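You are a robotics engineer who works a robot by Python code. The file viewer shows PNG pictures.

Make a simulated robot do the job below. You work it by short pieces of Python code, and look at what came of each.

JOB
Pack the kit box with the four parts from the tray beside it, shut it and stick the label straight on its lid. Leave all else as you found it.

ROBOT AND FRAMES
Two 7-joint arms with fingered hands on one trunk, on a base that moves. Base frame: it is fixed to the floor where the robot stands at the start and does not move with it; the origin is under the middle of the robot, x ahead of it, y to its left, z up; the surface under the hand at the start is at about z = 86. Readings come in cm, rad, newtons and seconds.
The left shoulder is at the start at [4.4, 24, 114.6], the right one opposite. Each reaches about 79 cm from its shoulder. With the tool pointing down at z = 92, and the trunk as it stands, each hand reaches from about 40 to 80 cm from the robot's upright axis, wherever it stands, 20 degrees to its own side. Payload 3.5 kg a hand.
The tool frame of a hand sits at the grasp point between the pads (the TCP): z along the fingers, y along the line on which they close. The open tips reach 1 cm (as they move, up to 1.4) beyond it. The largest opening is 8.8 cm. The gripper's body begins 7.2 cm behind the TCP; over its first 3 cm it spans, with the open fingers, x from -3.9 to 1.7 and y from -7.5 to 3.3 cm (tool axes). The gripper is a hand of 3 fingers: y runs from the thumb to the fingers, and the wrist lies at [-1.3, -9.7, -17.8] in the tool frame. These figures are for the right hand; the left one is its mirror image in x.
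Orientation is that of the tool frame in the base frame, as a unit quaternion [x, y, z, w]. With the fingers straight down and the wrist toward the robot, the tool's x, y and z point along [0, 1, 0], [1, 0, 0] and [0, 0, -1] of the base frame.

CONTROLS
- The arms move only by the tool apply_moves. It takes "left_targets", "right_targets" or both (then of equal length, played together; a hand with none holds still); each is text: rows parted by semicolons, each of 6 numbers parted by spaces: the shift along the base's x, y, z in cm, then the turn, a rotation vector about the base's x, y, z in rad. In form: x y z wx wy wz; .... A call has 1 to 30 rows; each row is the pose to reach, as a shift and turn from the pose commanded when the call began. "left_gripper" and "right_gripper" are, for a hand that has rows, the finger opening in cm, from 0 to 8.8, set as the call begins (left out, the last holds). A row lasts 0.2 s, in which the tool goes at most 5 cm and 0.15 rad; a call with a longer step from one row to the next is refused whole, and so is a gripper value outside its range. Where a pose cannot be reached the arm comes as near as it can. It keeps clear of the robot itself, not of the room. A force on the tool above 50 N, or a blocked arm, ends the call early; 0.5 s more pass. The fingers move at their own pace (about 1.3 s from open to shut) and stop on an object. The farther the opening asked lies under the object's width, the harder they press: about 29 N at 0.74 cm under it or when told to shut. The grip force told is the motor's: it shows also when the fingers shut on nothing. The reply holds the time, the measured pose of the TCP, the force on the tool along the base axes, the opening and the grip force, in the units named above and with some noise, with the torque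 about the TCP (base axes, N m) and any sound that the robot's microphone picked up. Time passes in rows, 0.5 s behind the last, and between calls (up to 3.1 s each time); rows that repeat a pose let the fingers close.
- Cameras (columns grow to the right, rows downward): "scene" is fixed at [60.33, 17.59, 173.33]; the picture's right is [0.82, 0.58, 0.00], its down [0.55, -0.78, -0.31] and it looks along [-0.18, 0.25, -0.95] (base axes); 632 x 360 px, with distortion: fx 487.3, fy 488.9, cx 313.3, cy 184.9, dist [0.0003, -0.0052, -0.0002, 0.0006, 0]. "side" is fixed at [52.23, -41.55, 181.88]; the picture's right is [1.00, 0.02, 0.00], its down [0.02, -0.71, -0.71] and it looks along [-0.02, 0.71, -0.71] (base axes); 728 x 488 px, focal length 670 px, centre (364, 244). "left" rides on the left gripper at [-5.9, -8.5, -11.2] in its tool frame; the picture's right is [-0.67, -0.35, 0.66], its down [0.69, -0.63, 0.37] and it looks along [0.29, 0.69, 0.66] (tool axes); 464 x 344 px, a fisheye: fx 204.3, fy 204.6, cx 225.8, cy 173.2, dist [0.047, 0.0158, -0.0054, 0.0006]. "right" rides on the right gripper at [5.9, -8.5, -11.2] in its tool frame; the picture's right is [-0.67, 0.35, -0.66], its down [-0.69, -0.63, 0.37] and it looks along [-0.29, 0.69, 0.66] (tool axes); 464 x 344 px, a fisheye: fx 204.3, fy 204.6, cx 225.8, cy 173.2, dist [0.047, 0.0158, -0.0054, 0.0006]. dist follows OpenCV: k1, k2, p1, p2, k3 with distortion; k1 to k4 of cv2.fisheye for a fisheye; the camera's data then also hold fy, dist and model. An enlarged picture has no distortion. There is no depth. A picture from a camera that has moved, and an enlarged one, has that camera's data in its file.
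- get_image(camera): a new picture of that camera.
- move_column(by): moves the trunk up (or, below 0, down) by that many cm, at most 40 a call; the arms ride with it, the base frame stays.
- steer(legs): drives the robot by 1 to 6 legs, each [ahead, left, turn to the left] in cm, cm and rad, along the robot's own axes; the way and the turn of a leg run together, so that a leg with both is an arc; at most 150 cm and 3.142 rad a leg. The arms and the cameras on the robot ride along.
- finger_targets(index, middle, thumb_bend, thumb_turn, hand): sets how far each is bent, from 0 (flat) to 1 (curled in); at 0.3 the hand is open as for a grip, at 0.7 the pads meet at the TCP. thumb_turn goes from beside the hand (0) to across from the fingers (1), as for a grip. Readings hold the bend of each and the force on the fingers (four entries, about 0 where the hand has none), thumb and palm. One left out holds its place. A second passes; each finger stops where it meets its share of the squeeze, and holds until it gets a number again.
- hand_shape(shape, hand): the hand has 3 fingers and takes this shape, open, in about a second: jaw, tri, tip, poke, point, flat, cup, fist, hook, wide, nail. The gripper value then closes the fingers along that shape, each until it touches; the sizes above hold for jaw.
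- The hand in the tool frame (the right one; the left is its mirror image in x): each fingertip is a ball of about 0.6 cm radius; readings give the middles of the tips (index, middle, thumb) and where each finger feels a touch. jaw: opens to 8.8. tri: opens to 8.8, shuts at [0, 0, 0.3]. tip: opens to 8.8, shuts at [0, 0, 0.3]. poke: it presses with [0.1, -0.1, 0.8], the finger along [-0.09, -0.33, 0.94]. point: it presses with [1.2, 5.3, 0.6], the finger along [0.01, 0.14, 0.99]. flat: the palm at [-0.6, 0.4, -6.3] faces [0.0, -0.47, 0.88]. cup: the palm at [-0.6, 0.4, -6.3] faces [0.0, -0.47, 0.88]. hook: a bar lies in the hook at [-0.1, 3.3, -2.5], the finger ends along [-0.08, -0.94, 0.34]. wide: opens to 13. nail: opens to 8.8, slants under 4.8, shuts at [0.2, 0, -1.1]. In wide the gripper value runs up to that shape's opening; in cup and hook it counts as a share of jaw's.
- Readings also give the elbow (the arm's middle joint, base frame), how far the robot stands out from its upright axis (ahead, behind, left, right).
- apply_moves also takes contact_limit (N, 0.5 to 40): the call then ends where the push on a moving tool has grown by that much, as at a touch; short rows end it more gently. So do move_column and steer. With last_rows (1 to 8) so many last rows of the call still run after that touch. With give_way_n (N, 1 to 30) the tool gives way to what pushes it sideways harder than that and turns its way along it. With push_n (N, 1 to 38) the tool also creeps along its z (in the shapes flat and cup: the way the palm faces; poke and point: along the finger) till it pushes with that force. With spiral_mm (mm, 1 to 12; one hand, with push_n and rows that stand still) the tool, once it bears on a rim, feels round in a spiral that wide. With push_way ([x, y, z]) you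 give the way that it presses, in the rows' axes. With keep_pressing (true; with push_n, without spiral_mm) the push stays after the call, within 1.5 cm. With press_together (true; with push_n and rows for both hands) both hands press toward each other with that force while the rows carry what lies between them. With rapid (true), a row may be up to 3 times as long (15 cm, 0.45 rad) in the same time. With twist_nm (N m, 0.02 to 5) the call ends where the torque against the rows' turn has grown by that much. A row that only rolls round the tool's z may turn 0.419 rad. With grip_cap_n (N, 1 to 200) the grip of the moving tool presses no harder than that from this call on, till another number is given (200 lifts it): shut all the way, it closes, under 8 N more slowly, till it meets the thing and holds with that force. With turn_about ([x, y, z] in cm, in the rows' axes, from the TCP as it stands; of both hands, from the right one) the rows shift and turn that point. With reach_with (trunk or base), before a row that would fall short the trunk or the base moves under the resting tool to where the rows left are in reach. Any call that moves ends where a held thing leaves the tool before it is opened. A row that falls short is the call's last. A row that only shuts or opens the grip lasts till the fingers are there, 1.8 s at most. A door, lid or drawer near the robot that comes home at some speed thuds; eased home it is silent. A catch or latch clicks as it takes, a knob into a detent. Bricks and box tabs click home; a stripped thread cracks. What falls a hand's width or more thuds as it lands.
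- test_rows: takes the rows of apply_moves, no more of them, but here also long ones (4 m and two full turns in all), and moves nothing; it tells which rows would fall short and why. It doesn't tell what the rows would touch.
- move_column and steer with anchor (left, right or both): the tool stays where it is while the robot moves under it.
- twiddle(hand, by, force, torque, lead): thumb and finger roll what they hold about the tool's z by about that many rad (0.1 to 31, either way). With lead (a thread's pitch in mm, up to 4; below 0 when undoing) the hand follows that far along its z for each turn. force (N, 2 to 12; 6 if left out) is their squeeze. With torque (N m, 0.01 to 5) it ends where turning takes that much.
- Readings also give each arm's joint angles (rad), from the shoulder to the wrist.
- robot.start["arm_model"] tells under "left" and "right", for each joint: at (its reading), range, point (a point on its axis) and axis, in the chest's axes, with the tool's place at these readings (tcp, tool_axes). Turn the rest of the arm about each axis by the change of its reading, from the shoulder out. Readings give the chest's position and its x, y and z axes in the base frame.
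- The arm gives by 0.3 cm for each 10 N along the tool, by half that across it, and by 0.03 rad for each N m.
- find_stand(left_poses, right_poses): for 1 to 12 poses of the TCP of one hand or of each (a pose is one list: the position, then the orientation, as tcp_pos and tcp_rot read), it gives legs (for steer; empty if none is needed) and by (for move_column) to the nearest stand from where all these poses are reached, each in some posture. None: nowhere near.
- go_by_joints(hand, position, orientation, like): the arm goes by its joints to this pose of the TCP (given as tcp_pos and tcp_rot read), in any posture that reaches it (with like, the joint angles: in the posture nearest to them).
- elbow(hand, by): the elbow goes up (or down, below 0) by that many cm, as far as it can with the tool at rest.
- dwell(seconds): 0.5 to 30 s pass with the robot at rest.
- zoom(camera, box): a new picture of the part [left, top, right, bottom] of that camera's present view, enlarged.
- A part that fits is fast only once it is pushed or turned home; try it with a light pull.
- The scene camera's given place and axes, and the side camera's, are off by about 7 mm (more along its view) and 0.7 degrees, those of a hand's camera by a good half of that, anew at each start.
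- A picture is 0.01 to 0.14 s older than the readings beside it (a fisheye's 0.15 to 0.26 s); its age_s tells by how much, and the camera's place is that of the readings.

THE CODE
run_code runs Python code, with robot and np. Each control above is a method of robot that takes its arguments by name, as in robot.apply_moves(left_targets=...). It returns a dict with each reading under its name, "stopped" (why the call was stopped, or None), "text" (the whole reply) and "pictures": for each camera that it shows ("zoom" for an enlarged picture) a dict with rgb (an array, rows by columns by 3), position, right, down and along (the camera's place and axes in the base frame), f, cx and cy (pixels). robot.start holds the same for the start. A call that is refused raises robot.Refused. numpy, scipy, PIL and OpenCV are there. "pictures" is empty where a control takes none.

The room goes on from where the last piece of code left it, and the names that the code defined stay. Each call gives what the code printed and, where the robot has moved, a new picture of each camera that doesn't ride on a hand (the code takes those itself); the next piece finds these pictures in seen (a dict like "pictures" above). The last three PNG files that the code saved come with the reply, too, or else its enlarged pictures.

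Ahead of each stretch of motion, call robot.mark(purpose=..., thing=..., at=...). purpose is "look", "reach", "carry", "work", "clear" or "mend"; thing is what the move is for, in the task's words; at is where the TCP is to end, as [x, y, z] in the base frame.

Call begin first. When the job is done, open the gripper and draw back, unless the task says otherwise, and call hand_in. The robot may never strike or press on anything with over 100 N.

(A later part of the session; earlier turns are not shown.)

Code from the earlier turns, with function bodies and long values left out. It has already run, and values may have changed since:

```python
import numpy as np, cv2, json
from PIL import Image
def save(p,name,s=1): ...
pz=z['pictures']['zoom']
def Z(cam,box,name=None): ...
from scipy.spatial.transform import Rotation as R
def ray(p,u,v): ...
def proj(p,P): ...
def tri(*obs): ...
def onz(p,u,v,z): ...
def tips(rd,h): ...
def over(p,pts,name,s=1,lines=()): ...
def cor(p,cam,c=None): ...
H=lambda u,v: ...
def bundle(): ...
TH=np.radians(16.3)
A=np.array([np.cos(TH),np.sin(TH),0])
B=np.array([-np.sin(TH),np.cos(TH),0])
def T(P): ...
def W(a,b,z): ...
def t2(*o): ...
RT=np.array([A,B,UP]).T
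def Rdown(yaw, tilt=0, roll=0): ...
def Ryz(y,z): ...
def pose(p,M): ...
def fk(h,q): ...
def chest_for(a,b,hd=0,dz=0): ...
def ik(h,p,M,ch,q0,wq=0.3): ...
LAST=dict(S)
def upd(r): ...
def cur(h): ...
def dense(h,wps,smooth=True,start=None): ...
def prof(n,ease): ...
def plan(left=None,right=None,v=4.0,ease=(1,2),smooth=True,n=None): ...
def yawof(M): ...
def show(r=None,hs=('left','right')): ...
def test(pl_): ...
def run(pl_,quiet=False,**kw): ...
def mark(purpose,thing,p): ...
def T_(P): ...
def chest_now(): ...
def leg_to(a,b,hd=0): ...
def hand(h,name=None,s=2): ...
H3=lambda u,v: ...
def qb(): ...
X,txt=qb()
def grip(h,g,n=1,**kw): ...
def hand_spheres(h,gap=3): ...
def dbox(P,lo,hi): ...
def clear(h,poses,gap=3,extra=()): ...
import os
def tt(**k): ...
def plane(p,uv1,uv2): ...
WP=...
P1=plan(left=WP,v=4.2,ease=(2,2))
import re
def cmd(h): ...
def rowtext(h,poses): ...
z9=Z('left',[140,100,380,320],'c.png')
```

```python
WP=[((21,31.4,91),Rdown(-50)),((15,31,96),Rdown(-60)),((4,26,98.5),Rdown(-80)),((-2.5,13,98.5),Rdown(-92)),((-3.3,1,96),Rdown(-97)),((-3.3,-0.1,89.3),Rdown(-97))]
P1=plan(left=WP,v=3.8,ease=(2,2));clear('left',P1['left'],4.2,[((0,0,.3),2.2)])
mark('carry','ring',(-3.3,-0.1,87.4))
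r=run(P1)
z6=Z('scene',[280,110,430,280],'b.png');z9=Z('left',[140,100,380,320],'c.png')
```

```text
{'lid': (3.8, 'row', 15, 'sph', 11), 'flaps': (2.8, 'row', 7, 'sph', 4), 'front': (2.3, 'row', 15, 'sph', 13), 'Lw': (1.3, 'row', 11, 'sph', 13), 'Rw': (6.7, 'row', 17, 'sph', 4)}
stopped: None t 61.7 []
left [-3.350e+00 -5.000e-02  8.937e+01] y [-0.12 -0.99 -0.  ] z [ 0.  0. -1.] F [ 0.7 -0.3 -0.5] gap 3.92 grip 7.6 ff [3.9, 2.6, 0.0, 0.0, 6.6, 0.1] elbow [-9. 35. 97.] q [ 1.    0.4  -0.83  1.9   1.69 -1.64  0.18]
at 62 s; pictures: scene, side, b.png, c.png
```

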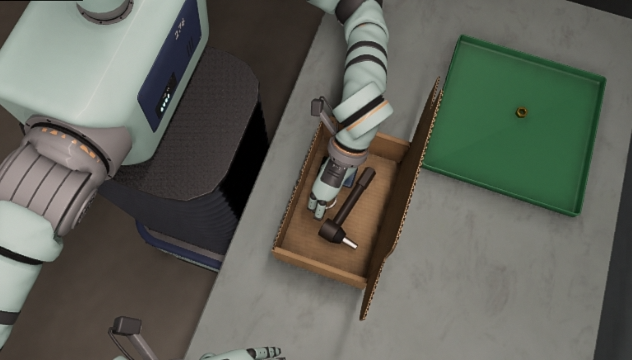

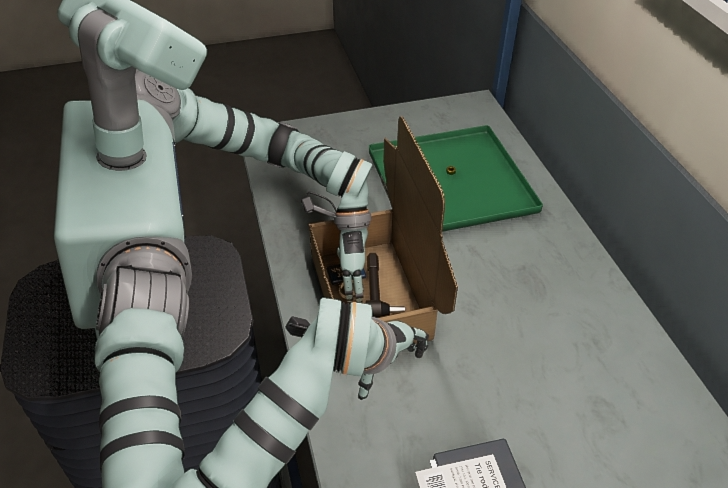

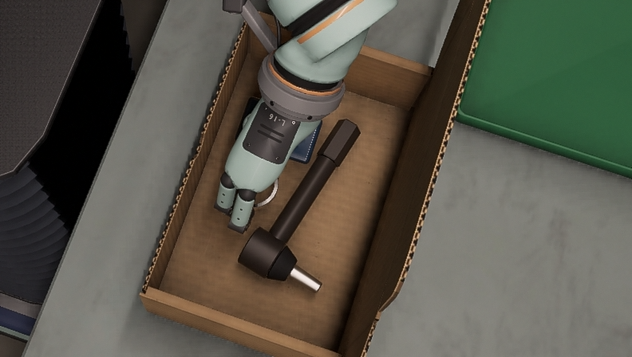

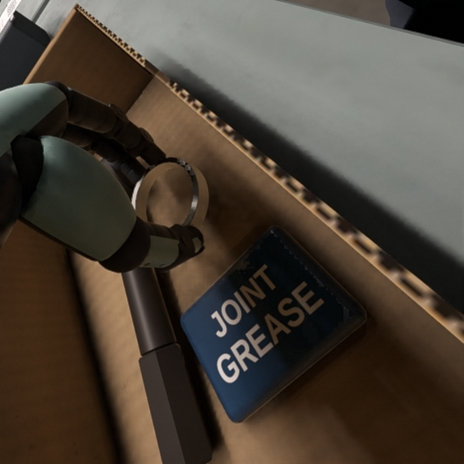

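```python
r=run(plan(left=[((-3.3,-0.05,87.3),Rdown(-97))],v=0.7,ease=(0,2)),contact_limit=2.5)
mark('clear','ring',(-3.3,0,97))
r=grip('left',5.1,1)
WP=[((-3.2,0.3,95.5),Rdown(-95)),((-1.5,13,99),Rdown(-75)),((6,28,98.5),Rdown(-50)),((21,31,95),Rdown(-20)),((27.25,29.5,90),Rdown(-11))]
P1=plan(left=WP,v=4.2,ease=(2,2));clear('left',P1['left'],5.1)
mark('reach','nut',(27.25,29.5,87.35))
a_,b_=P1['left'][:4],P1['left'][4:]
r=run(P1);print(LAST['left_fingertips'])
z9=Z('left',[140,100,380,320]);over(cor(z9,'left'),[W(27.27+1.1*np.cos(t),29.6+1.1*np.sin(t),87.45) for t in np.radians(19)+np.arange(6)*np.pi/3]+list(tips(LAST,'left')),'c.png',2)
z6=Z('scene',[280,110,430,280],'b.png')
```

```text
stopped: None t 63.0 []
left [-3.28  0.   87.31] y [-0.12 -0.99 -0.  ] z [ 0.  0. -1.] F [ 0.4  0.2 -0.1] gap 3.92 grip 8.3 ff [5.3, 3.1, 0.0, 0.0, 7.5, 0.1] elbow [-10.  35.  96.] q [ 0.95  0.38 -0.84  1.88  1.64 -1.63  0.13]
stopped: None t 64.1 []
left [-3.290e+00 -1.000e-02  8.733e+01] y [-0.12 -0.99 -0.  ] z [ 0.  0. -1.] F [ 0.6 -0.1  0.2] gap 4.94 grip 0.2 ff [0.0, 0.0, 0.0, 0.0, 0.1, 0.0] elbow [-10.  35.  96.] q [ 0.95  0.38 -0.84  1.88  1.64 -1.63  0.13]
{'lid': (3.9, 'row', 0, 'sph', 11), 'flaps': (2.3, 'row', 8, 'sph', 4), 'front': (2.3, 'row', 0, 'sph', 3), 'Lw': (3.3, 'row', 4, 'sph', 2), 'Rw': (6.6, 'row', 0, 'sph', 4)}
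stopped: None t 68.2 []
left [27.37 29.35 89.93] y [ 0.98 -0.2  -0.  ] z [-0.  0. -1.] F [-0.3  0.1 -0.1] gap 5.06 grip 0.0 ff [0.0, 0.0, 0.0, 0.1, 0.1, 0.1] elbow [ -9.  43. 103.] q [ 1.07  0.68 -0.54  1.2   1.2  -1.39  0.66]
[[-0.43, 3.06, 0.31], [0.91, 3.1, 0.31], [0.01, -3.27, 0.27]]
at 68 s; pictures: scene, side, c.png, b.png
```

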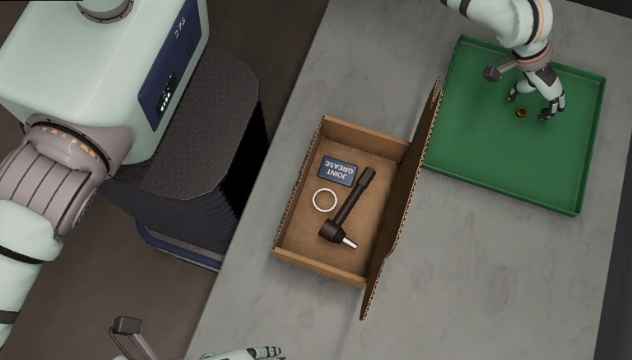

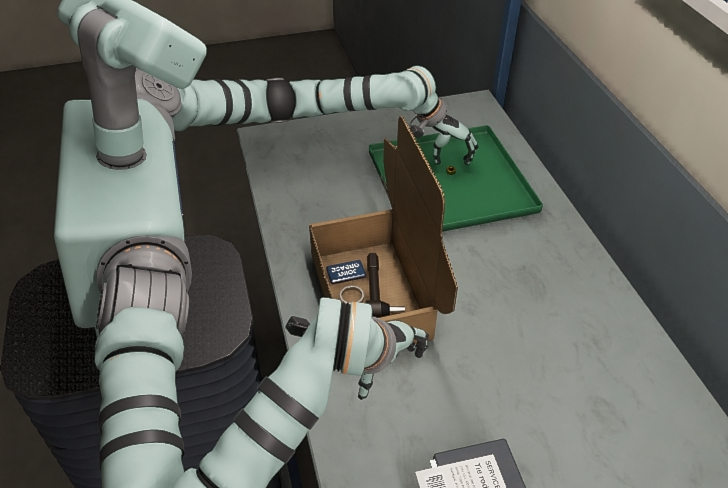

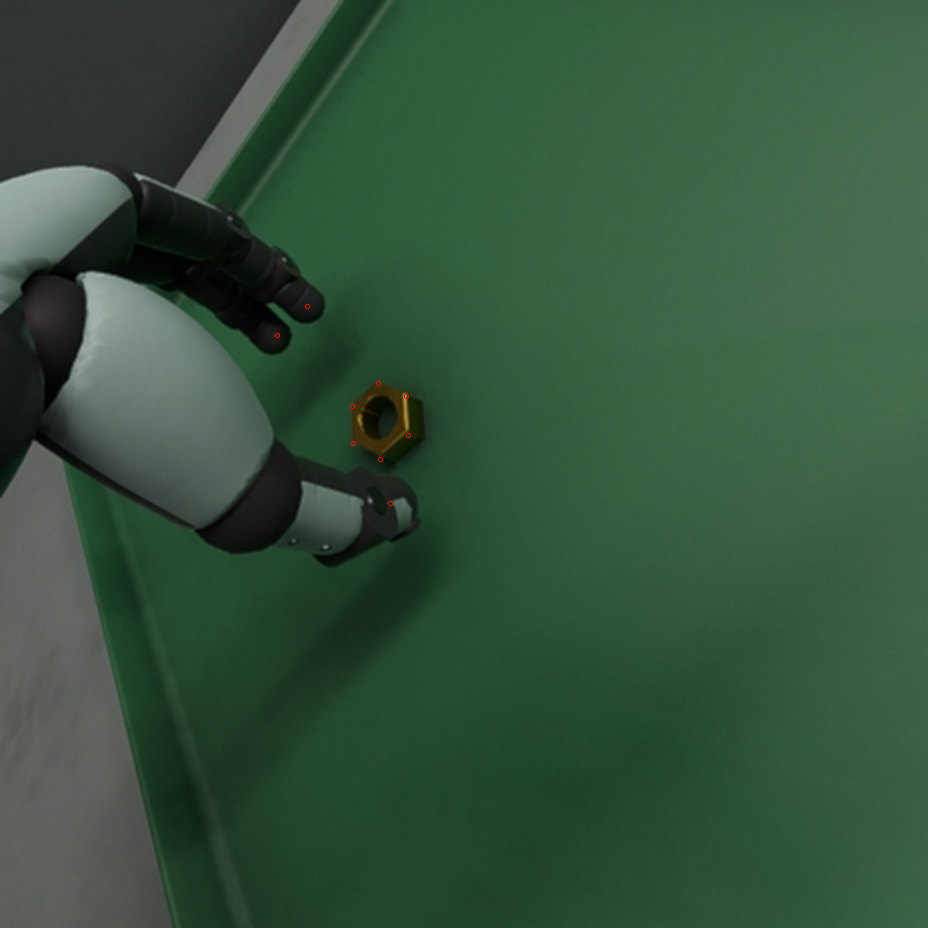

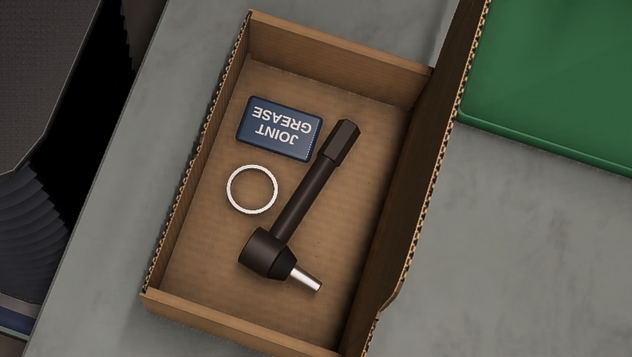

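```python
r=run(plan(left=[((27.25,29.52,88.4),Rdown(-11)),((27.25,29.52,87.15),Rdown(-11))],v=0.6,ease=(0,2)),contact_limit=2.5,left_gripper=3.0)
r=grip('left',0,4,grip_cap_n=6);print(LAST['left_fingertips'])
z9=Z('left',[190,140,330,270],'c.png');z7=Z('side',[425,140,485,195],'a.png')
```

```text
stopped: stopped in row 6 (left hand): the force on the tool changed by as much as was asked; the commanded pose now lies on the row's line, as far along as the tool got t 70.1 []
left [27.37 29.49 87.43] y [ 0.98 -0.19  0.01] z [ 0.01 -0.   -1.  ] F [0.1 0.5 0.7] gap 3.08 grip 0.1 ff [0.0, 0.0, 0.0, 0.1, 0.0, 0.0] elbow [ -9.  43. 102.] q [ 1.03  0.67 -0.55  1.19  1.15 -1.31  0.64]
stopped: None t 71.9 []
left [27.36 29.49 87.44] y [ 0.98 -0.19  0.01] z [ 0.01 -0.   -1.  ] F [0.8 0.1 1.1] gap 1.48 grip 4.6 ff [2.3, 2.1, 0.0, 0.0, 4.6, 0.0] elbow [ -9.  43. 102.] q [ 1.03  0.67 -0.55  1.19  1.15 -1.31  0.64]
[[-0.48, 1.33, 0.37], [0.9, 1.32, 0.26], [0.09, -1.57, 0.27]]
at 72 s; pictures: scene, side, c.png, a.png
```

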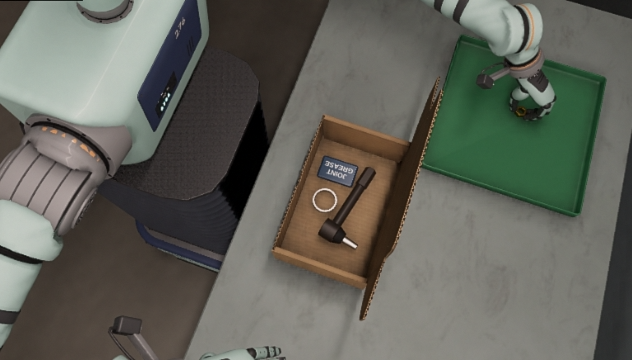

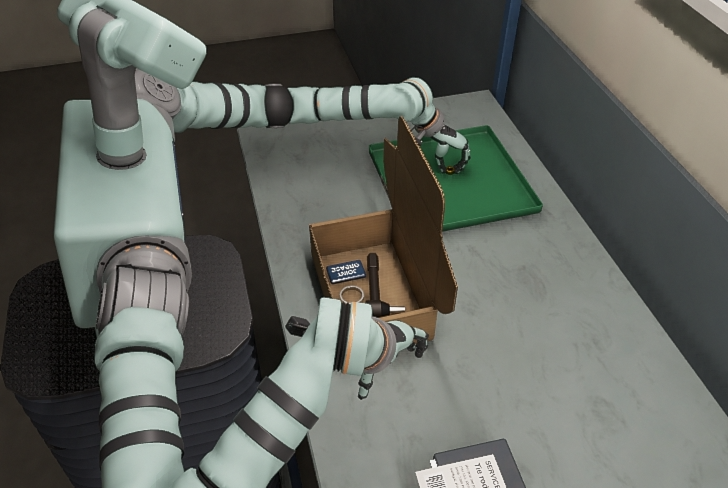

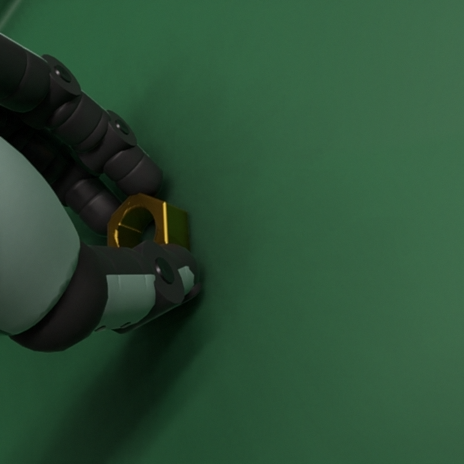

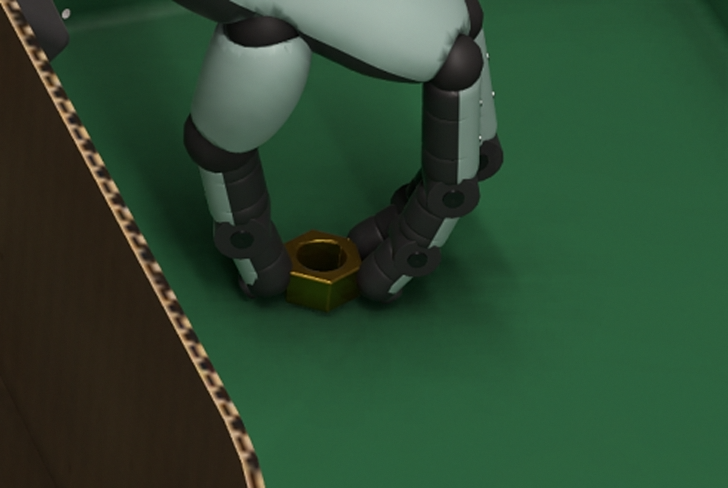

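```python
WP=[((27,29.6,90),Rdown(-11)),((19,31.5,95.5),Rdown(-25)),((5,27.5,98.3),Rdown(-55)),((-2.5,13,98.5),Rdown(-80)),((-4,-3.5,96),Rdown(-92)),((-4.2,-5.2,89.3),Rdown(-92))]
P1=plan(left=WP,v=3.8,ease=(4,2));clear('left',P1['left'],2);print(len(P1['left']))
mark('carry','nut',(-4.2,-5.2,87.35))
r=run(P1)
z6=Z('scene',[280,110,430,280],'b.png');z9=Z('left',[140,100,380,320],'c.png')
```

```text
{'lid': (5.4, 'row', 18, 'sph', 11), 'flaps': (3.3, 'row', 10, 'sph', 4), 'front': (1.8, 'row', 21, 'sph', 3), 'Lw': (2.8, 'row', 13, 'sph', 0), 'Rw': (2.3, 'row', 21, 'sph', 4)}
22
stopped: None t 76.7 []
left [-4.18 -5.16 89.3 ] y [-0.03 -1.   -0.01] z [-0.    0.01 -1.  ] F [-0.5 -0.9  0.4] gap 1.41 grip 4.2 ff [1.1, 3.0, 0.0, 0.1, 3.5, 0.1] elbow [-8. 31. 98.] q [ 1.07  0.28 -0.92  1.83  1.55 -1.58  0.33]
at 77 s; pictures: scene, side, b.png, c.png
```

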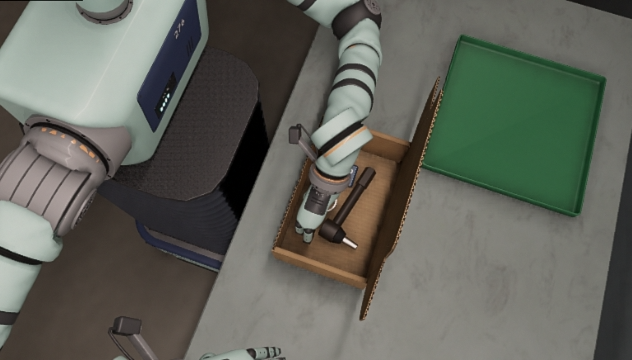

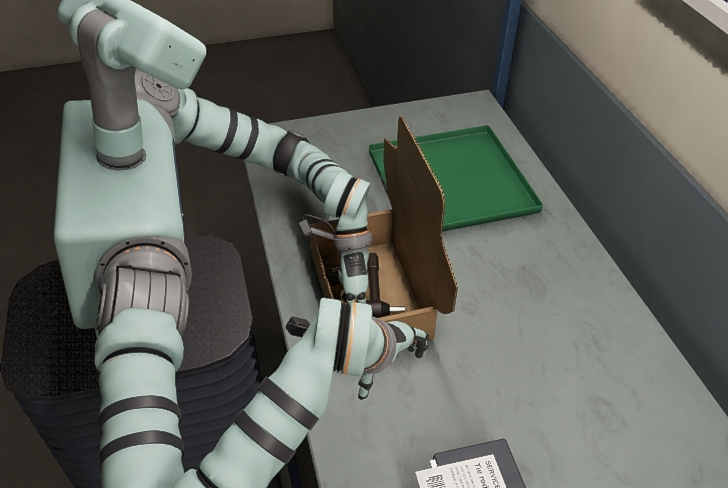

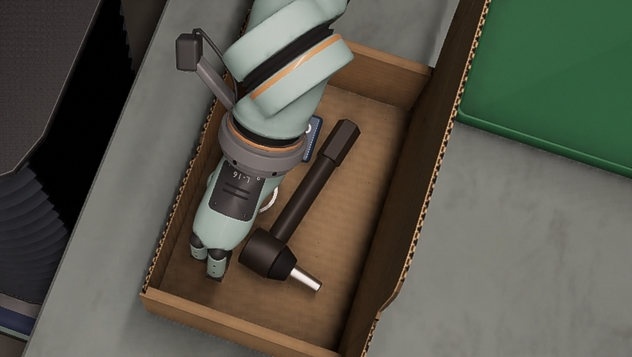

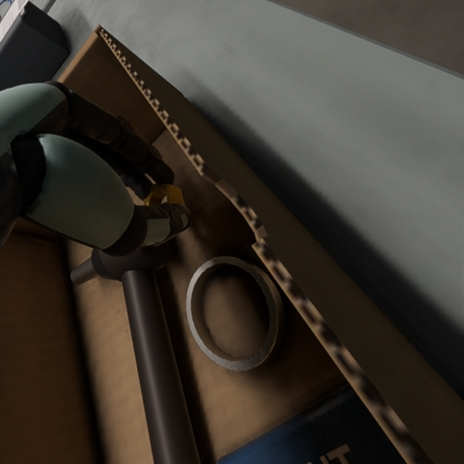

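```python
r=run(plan(left=[((-4.2,-5.2,87.3),Rdown(-92))],v=0.7,ease=(0,2)),contact_limit=2.5)
mark('clear','nut',(-4,-4,98))
r=grip('left',2.8,1)
z9=Z('left',[140,100,380,320],'c.png')
zr=Z('right',[150,0,310,140],'a.png',);save(zr,'a.png',2)
zr2=Z('right',[170,230,300,344]);save(zr2,'b.png',2)
```

```text
stopped: None t 78.0 []
left [-4.19 -5.24 87.34] y [-0.04 -1.    0.  ] z [ 0. -0. -1.] F [ 0.8  0.5 -0.5] gap 1.41 grip 4.3 ff [1.0, 2.9, 0.0, 0.0, 3.5, 0.0] elbow [-9. 31. 97.] q [ 1.02  0.27 -0.92  1.81  1.5  -1.56  0.27]
stopped: None t 79.3 []
left [-4.19 -5.23 87.35] y [-0.04 -1.    0.  ] z [ 0. -0. -1.] F [ 0.6 -0.2 -0.2] gap 2.86 grip 0.0 ff [0.1, 0.0, 0.1, 0.1, 0.0, 0.1] elbow [-9. 31. 97.] q [ 1.02  0.27 -0.92  1.81  1.5  -1.56  0.27]
at 79 s; pictures: scene, side, c.png, a.png, b.png
```

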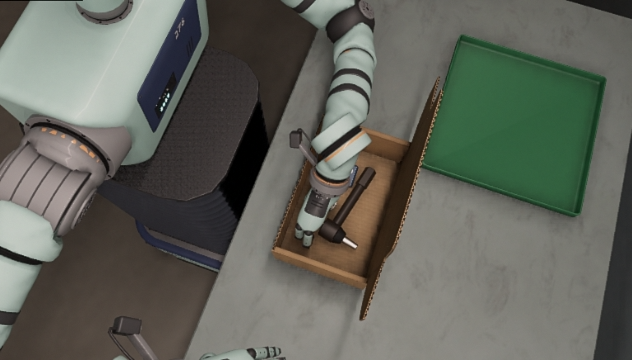

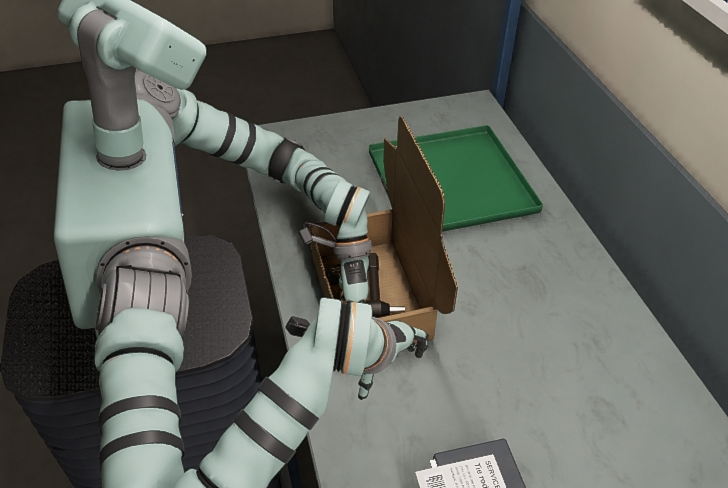

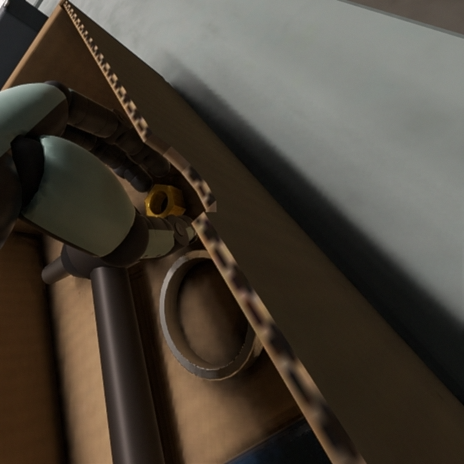

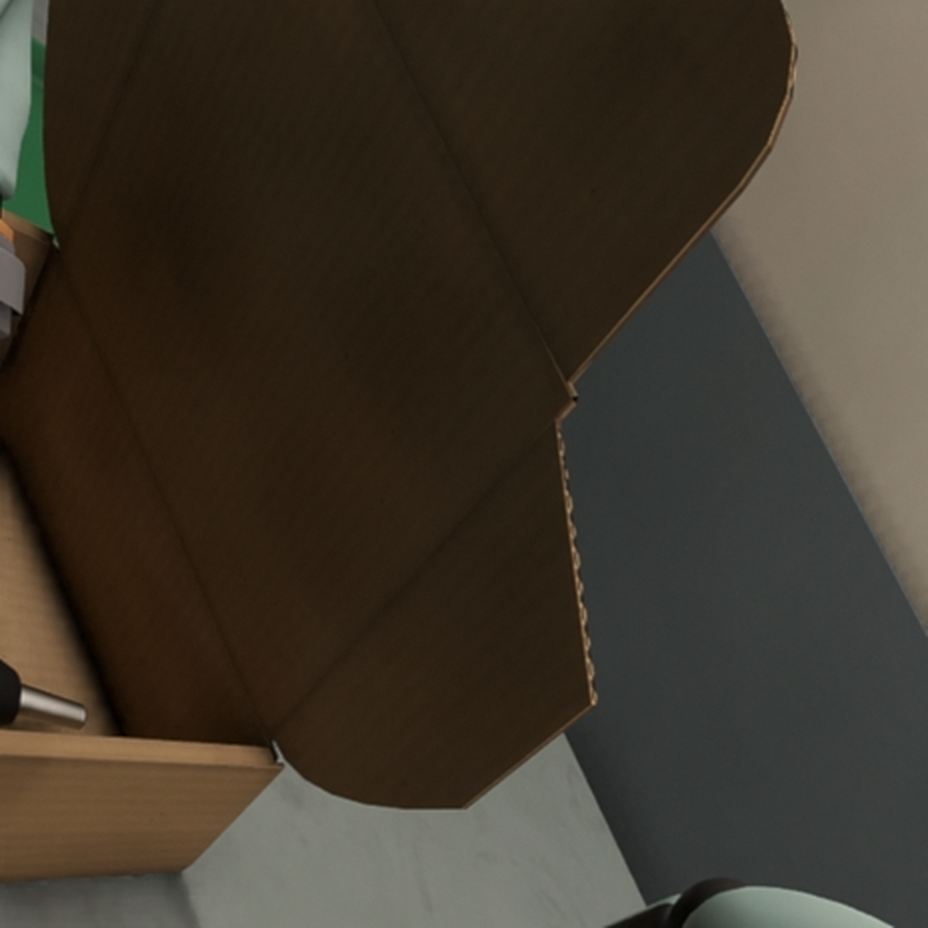

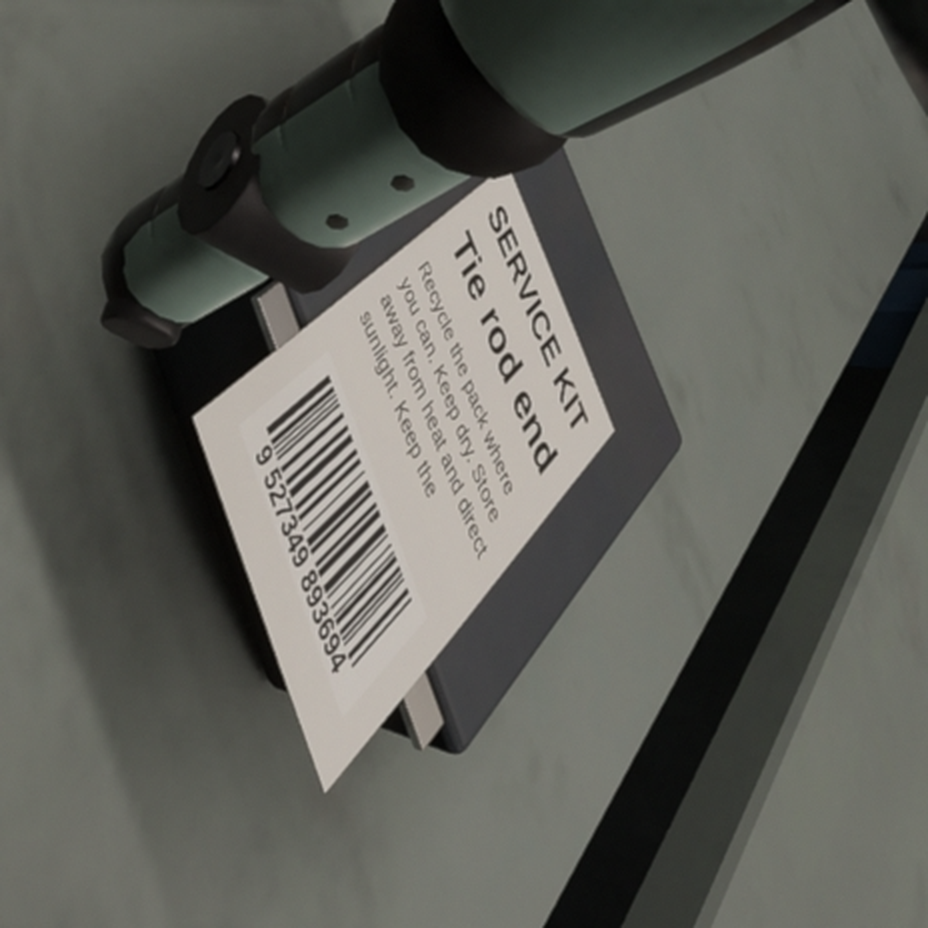

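```python
def ona(p,u,v,a):
    o,d=ray(p,u,v);o=T_(o);d=RT.T@d;return (o+d*(a-o[0])/d[0]).round(2)
c=cor(zr,'right')
for uv in((274,738),(285,760),(320,790),(360,803),(420,809),(466,808),(593,703),(556,421),(574,400),(568,383),(740,185),(772,143),(792,80),(790,40),(780,0),(52,232),(44,130)):
    print(uv,ona(c,*H(*uv),8.1))
c2=cor(zr2,'right')
for uv in((193,415),(513,174),(614,431),(326,794),(253,298),(422,750),(443,729),(457,753),(682,442)):
    print(uv,T(onz(c2,*H(*uv),93.72)))
pzC=cor(pz,'side')
print(t2((c2,*H(193,415)),(pzC,81,405)),t2((c2,*H(513,174)),(pzC,485,314)),t2((c2,*H(253,298)),(pzC,156,347)))
```

```text
(274, 738) [  8.1  -12.    94.97]
(285, 760) [  8.1  -13.03  95.04]
(320, 790) [  8.1  -15.02  96.08]
(360, 803) [  8.1  -16.53  97.63]
(420, 809) [  8.1  -18.23  99.99]
(466, 808) [  8.1  -19.26 101.73]
(593, 703) [  8.1  -19.17 107.25]
(556, 421) [  8.1  -11.92 109.86]
(574, 400) [  8.1  -11.9  110.53]
(568, 383) [  8.1  -11.4  110.59]
(740, 185) [  8.1  -11.36 116.  ]
(772, 143) [  8.1  -11.27 116.88]
(792, 80) [  8.1  -10.58 117.71]
(790, 40) [  8.1   -9.87 118.01]
(780, 0) [  8.1   -8.99 118.19]
(52, 232) [ 8.1  12.43 94.93]
(44, 130) [ 8.1  15.33 96.83]
(193, 415) [ -4.04 -38.75  93.72]
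(513, 174) [  7.38 -39.57  93.72]
(614, 431) [  7.02 -46.81  93.72]
(326, 794) [ -4.33 -46.36  93.72]
(253, 298) [ -1.72 -37.63  93.72]
(422, 750) [ -1.99 -47.55  93.72]
(443, 729) [ -1.33 -47.68  93.72]
(457, 753) [ -1.23 -48.28  93.72]
(682, 442) [  9.34 -48.75  93.72]
(array([ -4.04, -38.72,  93.78]), [0.03, 0.03]) (array([  7.14, -39.36,  94.11]), [0.12, 0.12]) (array([ -1.58, -37.64,  93.62]), [0.08, 0.08])
at 79 s; pictures: none, as the robot has not moved
```

```python
HA,HZ,LL,LF,BC=8.2,94.65,15.9,7.6,11.75
def lidax(phi):
    f=np.radians(phi);return np.array([-np.cos(f),0,np.sin(f)]),np.array([-np.sin(f),0,-np.cos(f)])
def sidept(sg,phi,psi,s,w,off=0):
    es,en=lidax(phi);eb=np.array([0,sg,0.]);p=np.radians(psi)
    ew=eb*np.cos(p)+en*np.sin(p);eo=eb*np.sin(p)-en*np.cos(p)
    return np.array([HA,sg*BC,HZ])+s*es+w*ew+off*eo
def frontpt(phi,chi,d,b,off=0):
    es,en=lidax(phi);c=np.radians(chi)
    ed=es*np.cos(c)+en*np.sin(c);eo=es*np.sin(c)-en*np.cos(c)
    return np.array([HA,b,HZ])+LL*es+d*ed+off*eo
TIP={'left':np.array([-0.47,4.93,0.2]),'right':np.array([0.54,4.9,0.2])}
def at_tip(h,P,M,tip=None): return (np.array(P,float)-M@(TIP[h] if tip is None else tip),M)
for st in((-48,0),(-50,0)):
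    print(st);ch=chest_for(*st)
    for h,sg in(('left',1),('right',-1)):
        q=np.array(LAST[h+'_joint angles'])
        seq=[(sidept(sg,90,0,8,5.8,2.5),Rdown(-78*sg,35)),(sidept(sg,90,100,8,5.5,.8),Rdown(-78*sg,35)),(sidept(sg,45,95,11,4,.8),Rdown(-78*sg,35))]
        if h=='right': seq+=[(frontpt(45,0,5.5,-2,.8),Rdown(55,15)),(frontpt(45,108,5,-2,.8),Rdown(50,45)),(frontpt(22,106,4.5,-2,.8),Rdown(50,45))]
        for P,M in seq:
            p,M=at_tip(h,P,M);q,e,pts=ik(h,p,M,ch,q);print(h,P.round(1),round(e,2),q.round(2),'elb',pts[3].round(0),'wr',pts[5].round(0))
```

```text
(-48, 0)
left [ 10.7  17.6 102.6] 0.0 [ 0.87  0.65  0.03  1.21  2.35 -1.83 -0.53] elb [-19.  38. 100.] wr [  8.  40. 109.]
left [  2.6  11.6 102.6] 0.0 [ 0.64  0.61  0.04  1.72  2.21 -1.66 -0.33] elb [-25.  39.  94.] wr [ -0.  34. 109.]
left [-2.4 12.2 99.6] 0.0 [ 0.44  0.6   0.08  1.9   2.2  -1.64 -0.34] elb [-30.  40.  92.] wr [ -5.  34. 106.]
right [ 10.7 -17.6 102.6] 0.0 [ 0.89  0.53  0.19  1.22  2.25 -1.98 -0.43] elb [-19. -36.  98.] wr [  8. -40. 109.]
right [  2.6 -11.6 102.6] 0.0 [ 0.66  0.45  0.16  1.73  2.16 -1.86 -0.22] elb [-24. -35.  93.] wr [ -0. -34. 109.]
right [ -2.4 -12.2  99.6] 0.0 [ 0.47  0.43  0.18  1.91  2.17 -1.86 -0.22] elb [-29. -36.  90.] wr [ -5. -34. 106.]
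right [ -6.4  -2.  110.3] 0.0 [ 1.01  0.65 -0.25  2.38  1.84 -2.02  1.12] elb [-17. -37. 102.] wr [-16. -18. 124.]
right [ -6.   -2.  101.8] 0.0 [ 0.19  0.33 -0.25  2.46  1.05 -1.12  0.11] elb [-38. -33.  86.] wr [-19. -21. 104.]
right [-7.8 -2.  96.2] 0.0 [ 0.01  0.34 -0.32  2.4   1.02 -0.9  -0.14] elb [-43. -34.  85.] wr [-21. -21.  99.]
(-50, 0)
left [ 10.7  17.6 102.6] 0.0 [ 0.95  0.64  0.01  1.07  2.35 -1.84 -0.59] elb [-20.  37. 101.] wr [  8.  40. 109.]
left [  2.6  11.6 102.6] 0.0 [ 0.69  0.6   0.02  1.63  2.22 -1.66 -0.37] elb [-25.  38.  95.] wr [ -0.  34. 109.]
left [-2.4 12.2 99.6] 0.0 [ 0.5   0.6   0.06  1.82  2.2  -1.64 -0.37] elb [-30.  39.  92.] wr [ -5.  34. 106.]
right [ 10.7 -17.6 102.6] 0.0 [ 0.97  0.51  0.22  1.08  2.22 -2.02 -0.48] elb [-19. -35. 100.] wr [  8. -40. 109.]
right [  2.6 -11.6 102.6] 0.0 [ 0.72  0.43  0.17  1.64  2.15 -1.89 -0.24] elb [-24. -34.  93.] wr [ -0. -34. 109.]
right [ -2.4 -12.2  99.6] 0.0 [ 0.53  0.41  0.19  1.83  2.16 -1.89 -0.24] elb [-29. -35.  90.] wr [ -5. -34. 106.]
right [ -6.4  -2.  110.3] 0.0 [ 1.01  0.6  -0.23  2.31  1.82 -2.04  1.05] elb [-18. -36. 101.] wr [-16. -18. 124.]
right [ -6.   -2.  101.8] 0.0 [ 0.23  0.26 -0.2   2.39  1.1  -1.17  0.05] elb [-38. -31.  85.] wr [-19. -21. 104.]
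right [-7.8 -2.  96.2] 0.0 [ 0.05  0.26 -0.26  2.34  1.09 -0.97 -0.2 ] elb [-44. -31.  85.] wr [-21. -21.  99.]
at 79 s; pictures: none, as the robot has not moved
```

```python
WP=[((-4,-4.6,95.5),Rdown(-90)),((-2,8,100),Rdown(-85,8)),((2,26,102),Rdown(-80,25))]
P1=plan(left=WP,v=4.2,ease=(2,2));clear('left',P1['left'],2.9)
mark('clear','nut',(2,26,102))
r=run(P1)
x,y,h=LAST['robot x, y, heading'];pt=T_([x,y,0])
legs=[[float(-48.3-pt[0]),float(0-pt[1]),0]];print(legs)
mark('reach','side flaps of the kit box lid',(-6,20,102))
r=upd(robot.steer(legs=legs));show(r);x,y,h=LAST['robot x, y, heading'];print(T([x,y,0]),np.degrees(h-TH))
z6=Z('scene',[260,70,460,330],'b.png')
```

```text
{'lid': (5.5, 'row', 4, 'sph', 11), 'flaps': (4.6, 'row', 9, 'sph', 4), 'front': (1.8, 'row', 0, 'sph', 7), 'Lw': (4.4, 'row', 6, 'sph', 2), 'Rw': (2.0, 'row', 0, 'sph', 4)}
stopped: None t 82.7 []
left [  2.28  26.02 102.05] y [ 0.16 -0.89  0.43] z [ 0.07 -0.42 -0.9 ] F [ 0.  -0.3 -0.4] gap 2.84 grip 0.1 ff [0.1, 0.1, 0.0, 0.0, 0.1, 0.0] elbow [-22.  53.  99.] q [ 0.53  0.93  0.03  2.    2.36 -1.6  -0.2 ]
[[-8.05657630705577, -6.049386654828122, 0]]
stopped: None t 84.5 []
left [ -5.59  19.99 102.09] y [ 0.16 -0.89  0.42] z [ 0.07 -0.42 -0.91] F [-0.2 -0.1 -0.9] gap 2.84 grip 0.0 ff [0.1, 0.1, 0.0, 0.0, 0.1, 0.0] elbow [-29.  47.  99.] q [ 0.53  0.93  0.02  2.    2.36 -1.6  -0.2 ]
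right [-13.41 -35.89 106.01] y [ 0.87  0.5  -0.  ] z [-0.  0. -1.] F [ 0.7  0.8 -0.9] gap 8.78 grip 0.0 ff [0.0, 0.0, 0.1, 0.0, 0.0, 0.1] elbow [-45. -54. 113.] q [-0.27  1.45  0.82  2.26  2.2  -1.56  0.52]
[-48.05   0.5    0.  ] -0.1998859568238664
at 84 s; pictures: scene, side, b.png
```

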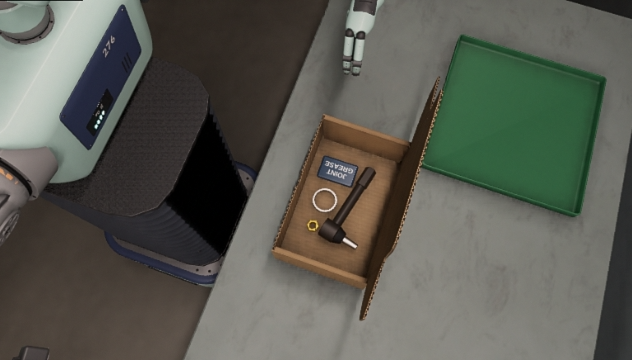

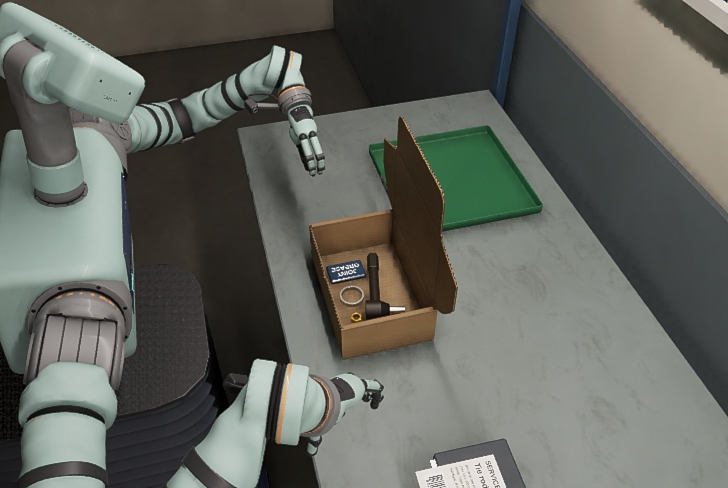

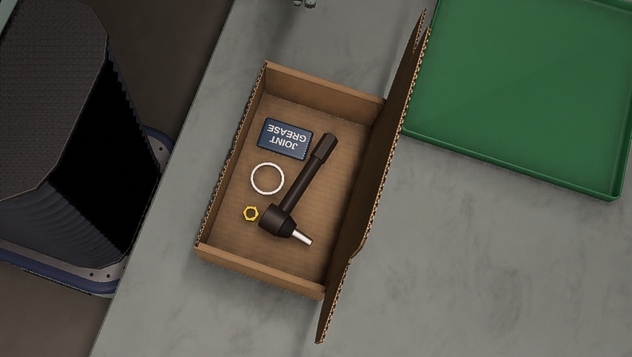

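```python
ML=Rdown(-80,35);MRr=Rdown(80,35)
WL=[at_tip('left',(4,23.5,102.8),ML),at_tip('left',(10.6,22.5,102.6),ML),at_tip('left',(10.6,17.3,102.6),ML)]
WR=[at_tip('right',(4,-25,103.5),Rdown(70,28)),at_tip('right',(10.6,-22.5,102.6),MRr),at_tip('right',(10.6,-17.3,102.6),MRr)]
P1=plan(left=WL,right=WR,v=4,ease=(2,3));test(P1)
clear('left',P1['left'],8.8);clear('right',P1['right'],8.8)
```

```text
{'left': 13, 'right': 13} every row is in reach
left fingertips at the last pose, as now bent (base frame): [[55.5, 61.5, 100.8], [56.9, 62.2, 100.8], [54.5, 64.8, 98.6]]
right fingertips at the last pose, as now bent (base frame): [[66.3, 26.3, 102.6], [67.7, 26.5, 102.6], [67.7, 18.2, 97.0]]
{'lid': (5.3, 'row', 12, 'sph', 0), 'flaps': (0.5, 'row', 12, 'sph', 3), 'front': (9.4, 'row', 0, 'sph', 0), 'Lw': (8.6, 'row', 12, 'sph', 0), 'Rw': (28.8, 'row', 0, 'sph', 0)}
{'lid': (5.3, 'row', 12, 'sph', 0), 'flaps': (0.6, 'row', 12, 'sph', 3), 'front': (17.9, 'row', 5, 'sph', 0), 'Lw': (29.6, 'row', 12, 'sph', 0), 'Rw': (8.6, 'row', 12, 'sph', 0)}
at 84 s; pictures: scene, side
```

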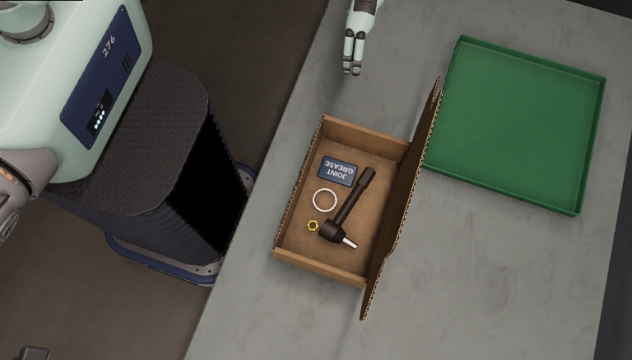

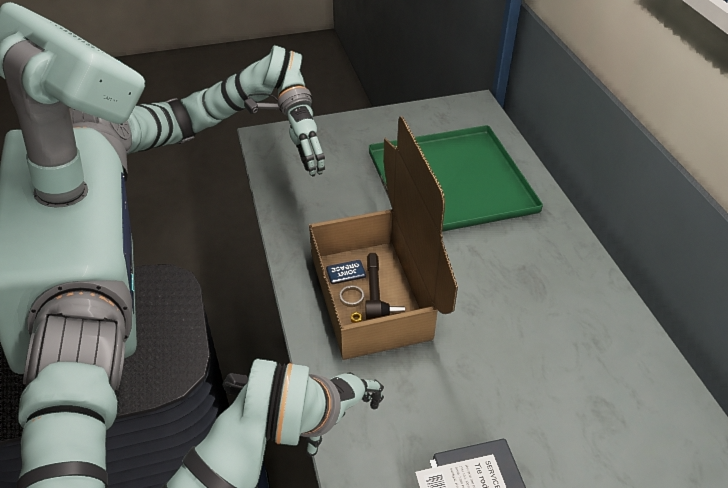

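```python
mark('reach','side flaps of the kit box lid',WL[-1][0])
r=run(P1,left_gripper=8.8,right_gripper=8.8,grip_cap_n=200)
SF=[(0.4,0),(0.45,1.2),(1.5,3.2),(3,4.7),(5.4,6.4),(7.1,7.4),(12.6,7.3),(15.2,0.1)]
FFo=[(0,-11.35),(5.4,-11.35),(6.3,-11.25),(7.1,-10.6),(7.6,-9),(7.6,9),(7.1,10.6),(6.3,11.25),(5.4,11.35),(0,11.35)]
BOX=dict(da=0.,db=0.,yaw=0.)
def bx(P):
    c,s=np.cos(np.radians(BOX['yaw'])),np.sin(np.radians(BOX['yaw']))
    return np.array([c*P[0]-s*P[1]+BOX['da'],s*P[0]+c*P[1]+BOX['db'],P[2]])
def model(phi,psl,psr,chi):
    Ls=[[sidept(sg,phi,ps,s,w) for s,w in SF] for sg,ps in((1,psl),(-1,psr))]
    Ls.append([frontpt(phi,chi,d,b) for d,b in FFo])
    Ls.append([sidept(1,phi,0,0,0),sidept(1,phi,0,LL,0),sidept(-1,phi,0,LL,0),sidept(-1,phi,0,0,0)])
    Ls.append([np.array([a,b,94.7]) for a,b in((8.15,12.85),(-8.1,12.85),(-8.1,-12.85),(8.15,-12.85))])
    return [[W(*bx(p)) for p in L] for L in Ls]
def views(st=None,hands=(),sc_box=[250,50,470,330],sd_box=[280,100,480,370]):
    global vs,vd,vh
    vs=cor(Z('scene',sc_box),'scene');vd=cor(Z('side',sd_box),'side');vh={}
    Ls=model(*st) if st else ()
    over(vs,[],'a.png',2,Ls);over(vd,[],'b.png',1.5,Ls)
    ims=[]
    for h in hands:
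        vh[h]=cor(hand(h),h);over(vh[h],[],'t.png',1.5,Ls);ims.append(np.array(Image.open('t.png')))
    if ims: Image.fromarray(np.hstack(ims)).save('c.png');os.remove('t.png')
def tipsT(h): return [T(t).tolist() for t in tips(LAST,h)]
print(tipsT('left'),tipsT('right'))
views((90,0,0,0),('left','right'))
```

```text
stopped: None t 87.9 []
left [10.34 21.61 99.82] y [ 0.14 -0.81  0.57] z [ 0.1  -0.56 -0.82] F [-0.6  0.1 -0.3] gap 8.34 grip 0.0 ff [0.0, 0.1, 0.0, 0.0, 0.0, 0.0] elbow [-20.  40. 101.] q [ 0.91  0.71 -0.09  1.17  2.44 -1.76 -0.6 ]
right [ 10.52 -21.58 100.06] y [0.14 0.81 0.57] z [ 0.11  0.56 -0.82] F [-0.3  0.4  1. ] gap 8.78 grip 0.0 ff [0.0, 0.1, 0.0, 0.0, 0.0, 0.0] elbow [-20. -40. 102.] q [ 0.92  0.78 -0.18  1.16  2.51 -1.7  -0.67]
[[10.52, 17.34, 102.51], [11.95, 17.58, 102.29], [9.63, 25.65, 96.85]] [[10.68, -17.43, 102.72], [12.1, -17.48, 102.71], [9.77, -25.52, 97.09]]
at 88 s; pictures: scene, side, a.png, b.png, c.png
```

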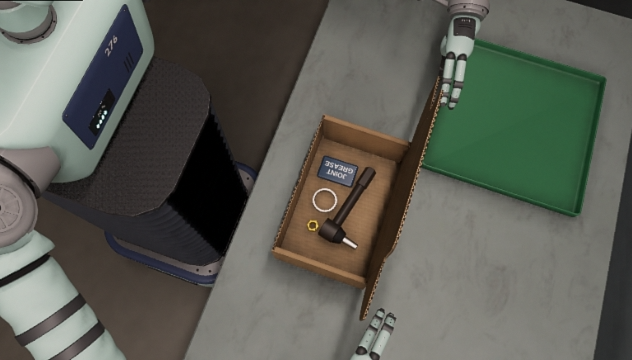

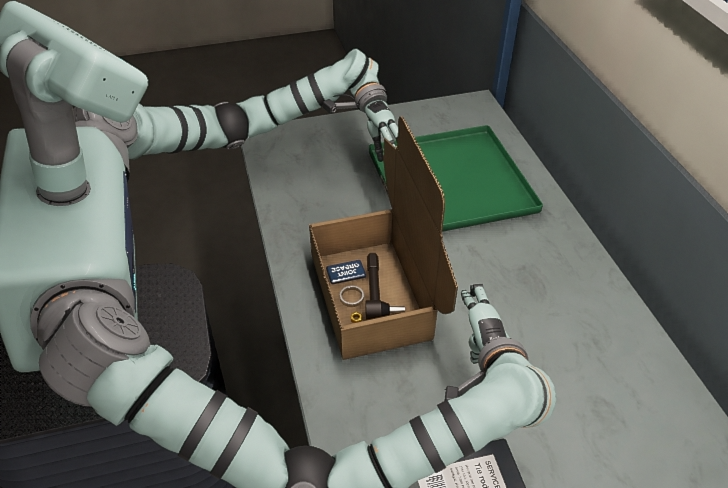

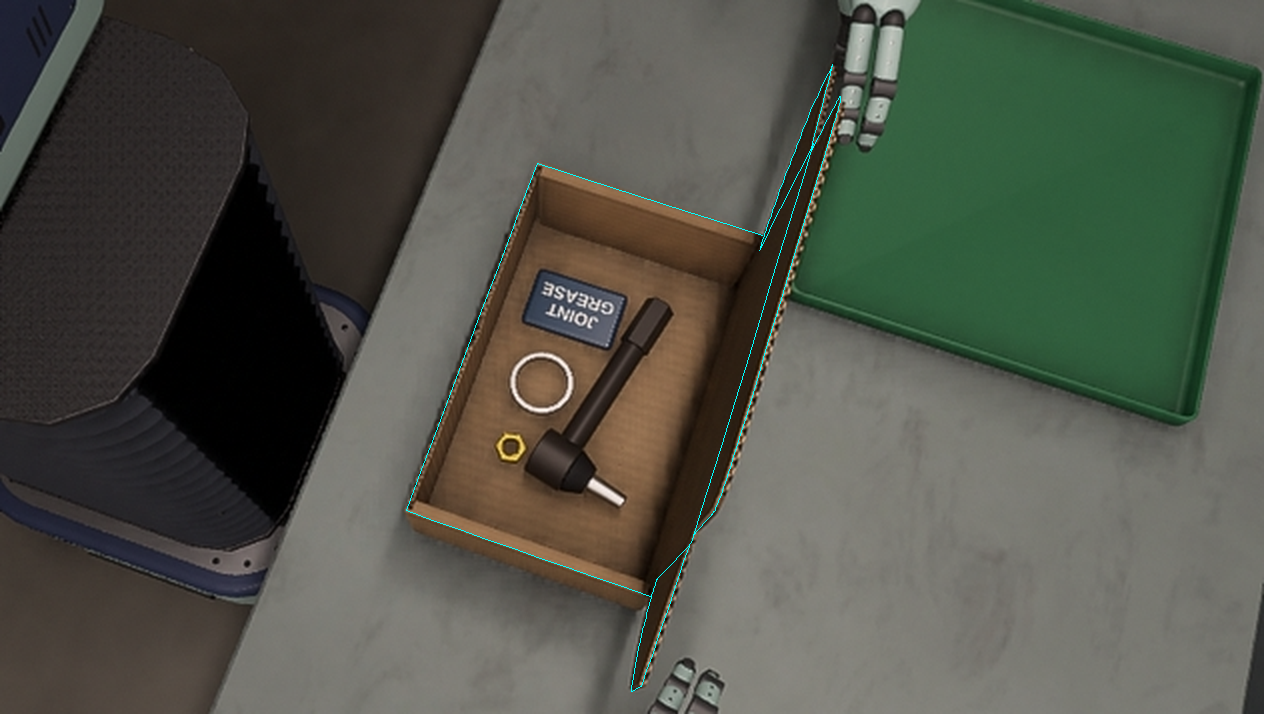

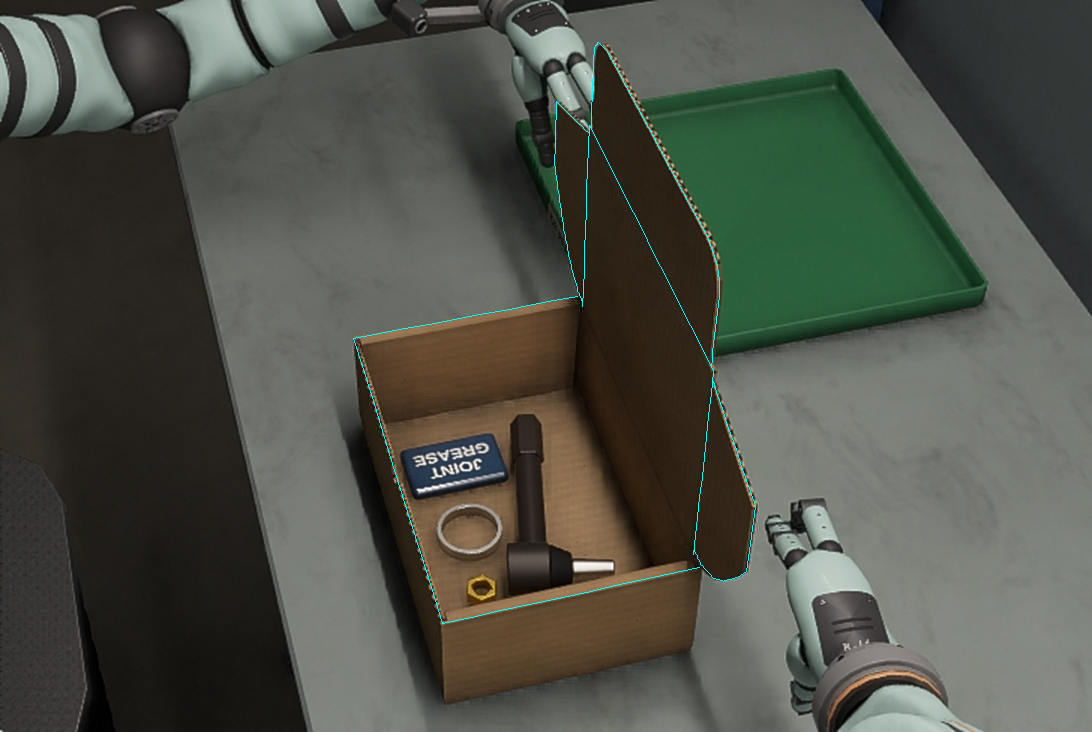

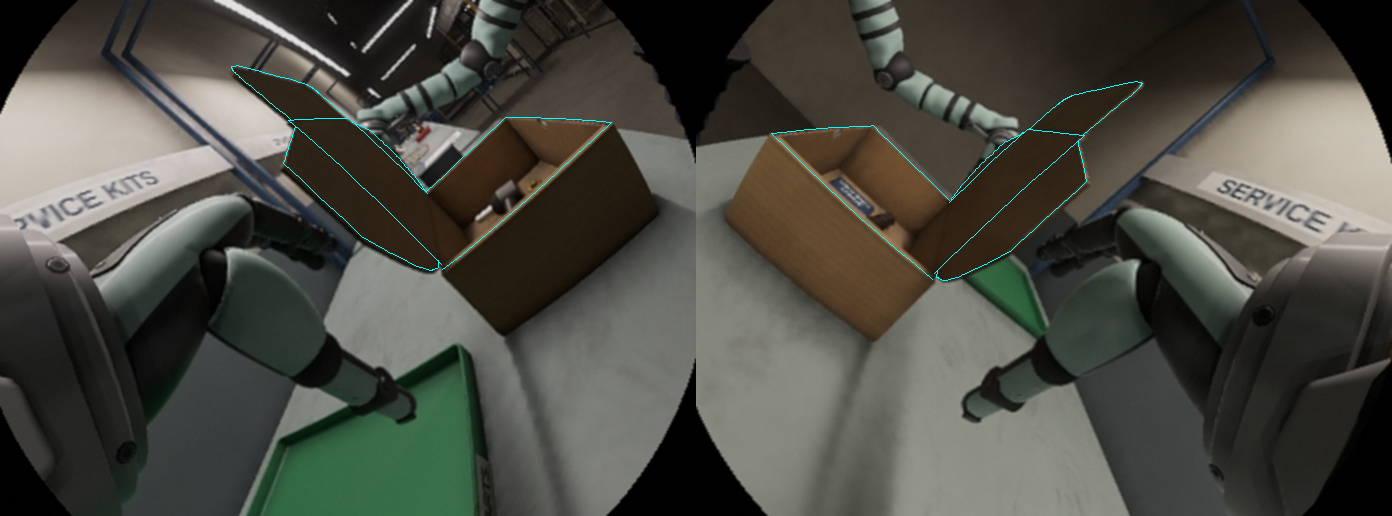

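```python
WR=[at_tip('right',sidept(-1,90,ps,7.9,5.8,0.8),MRr) for ps in (0,15,30,45,55)]
mark('work','right side flap of the kit box lid',at_tip('right',sidept(-1,90,98,7.9,5.5,0.8),MRr)[0])
r=run(plan(right=WR,v=1.0,ease=(1,1)));print(tipsT('right'))
views((90,0,55,0),('left','right'))
```

```text
stopped: None t 90.2 []
right [  3.68 -19.71  99.94] y [0.15 0.8  0.58] z [ 0.1   0.57 -0.82] F [ 1.5 -0.9  0.7] gap 8.76 grip 0.0 ff [1.6, 0.0, 0.0, 0.1, 0.0, 0.0] elbow [-25. -44.  99.] q [ 0.7   0.84 -0.13  1.56  2.45 -1.54 -0.56]
[[3.89, -15.59, 102.63], [5.31, -15.64, 102.6], [2.88, -23.63, 96.95]]
at 90 s; pictures: scene, side, a.png, b.png, c.png
```

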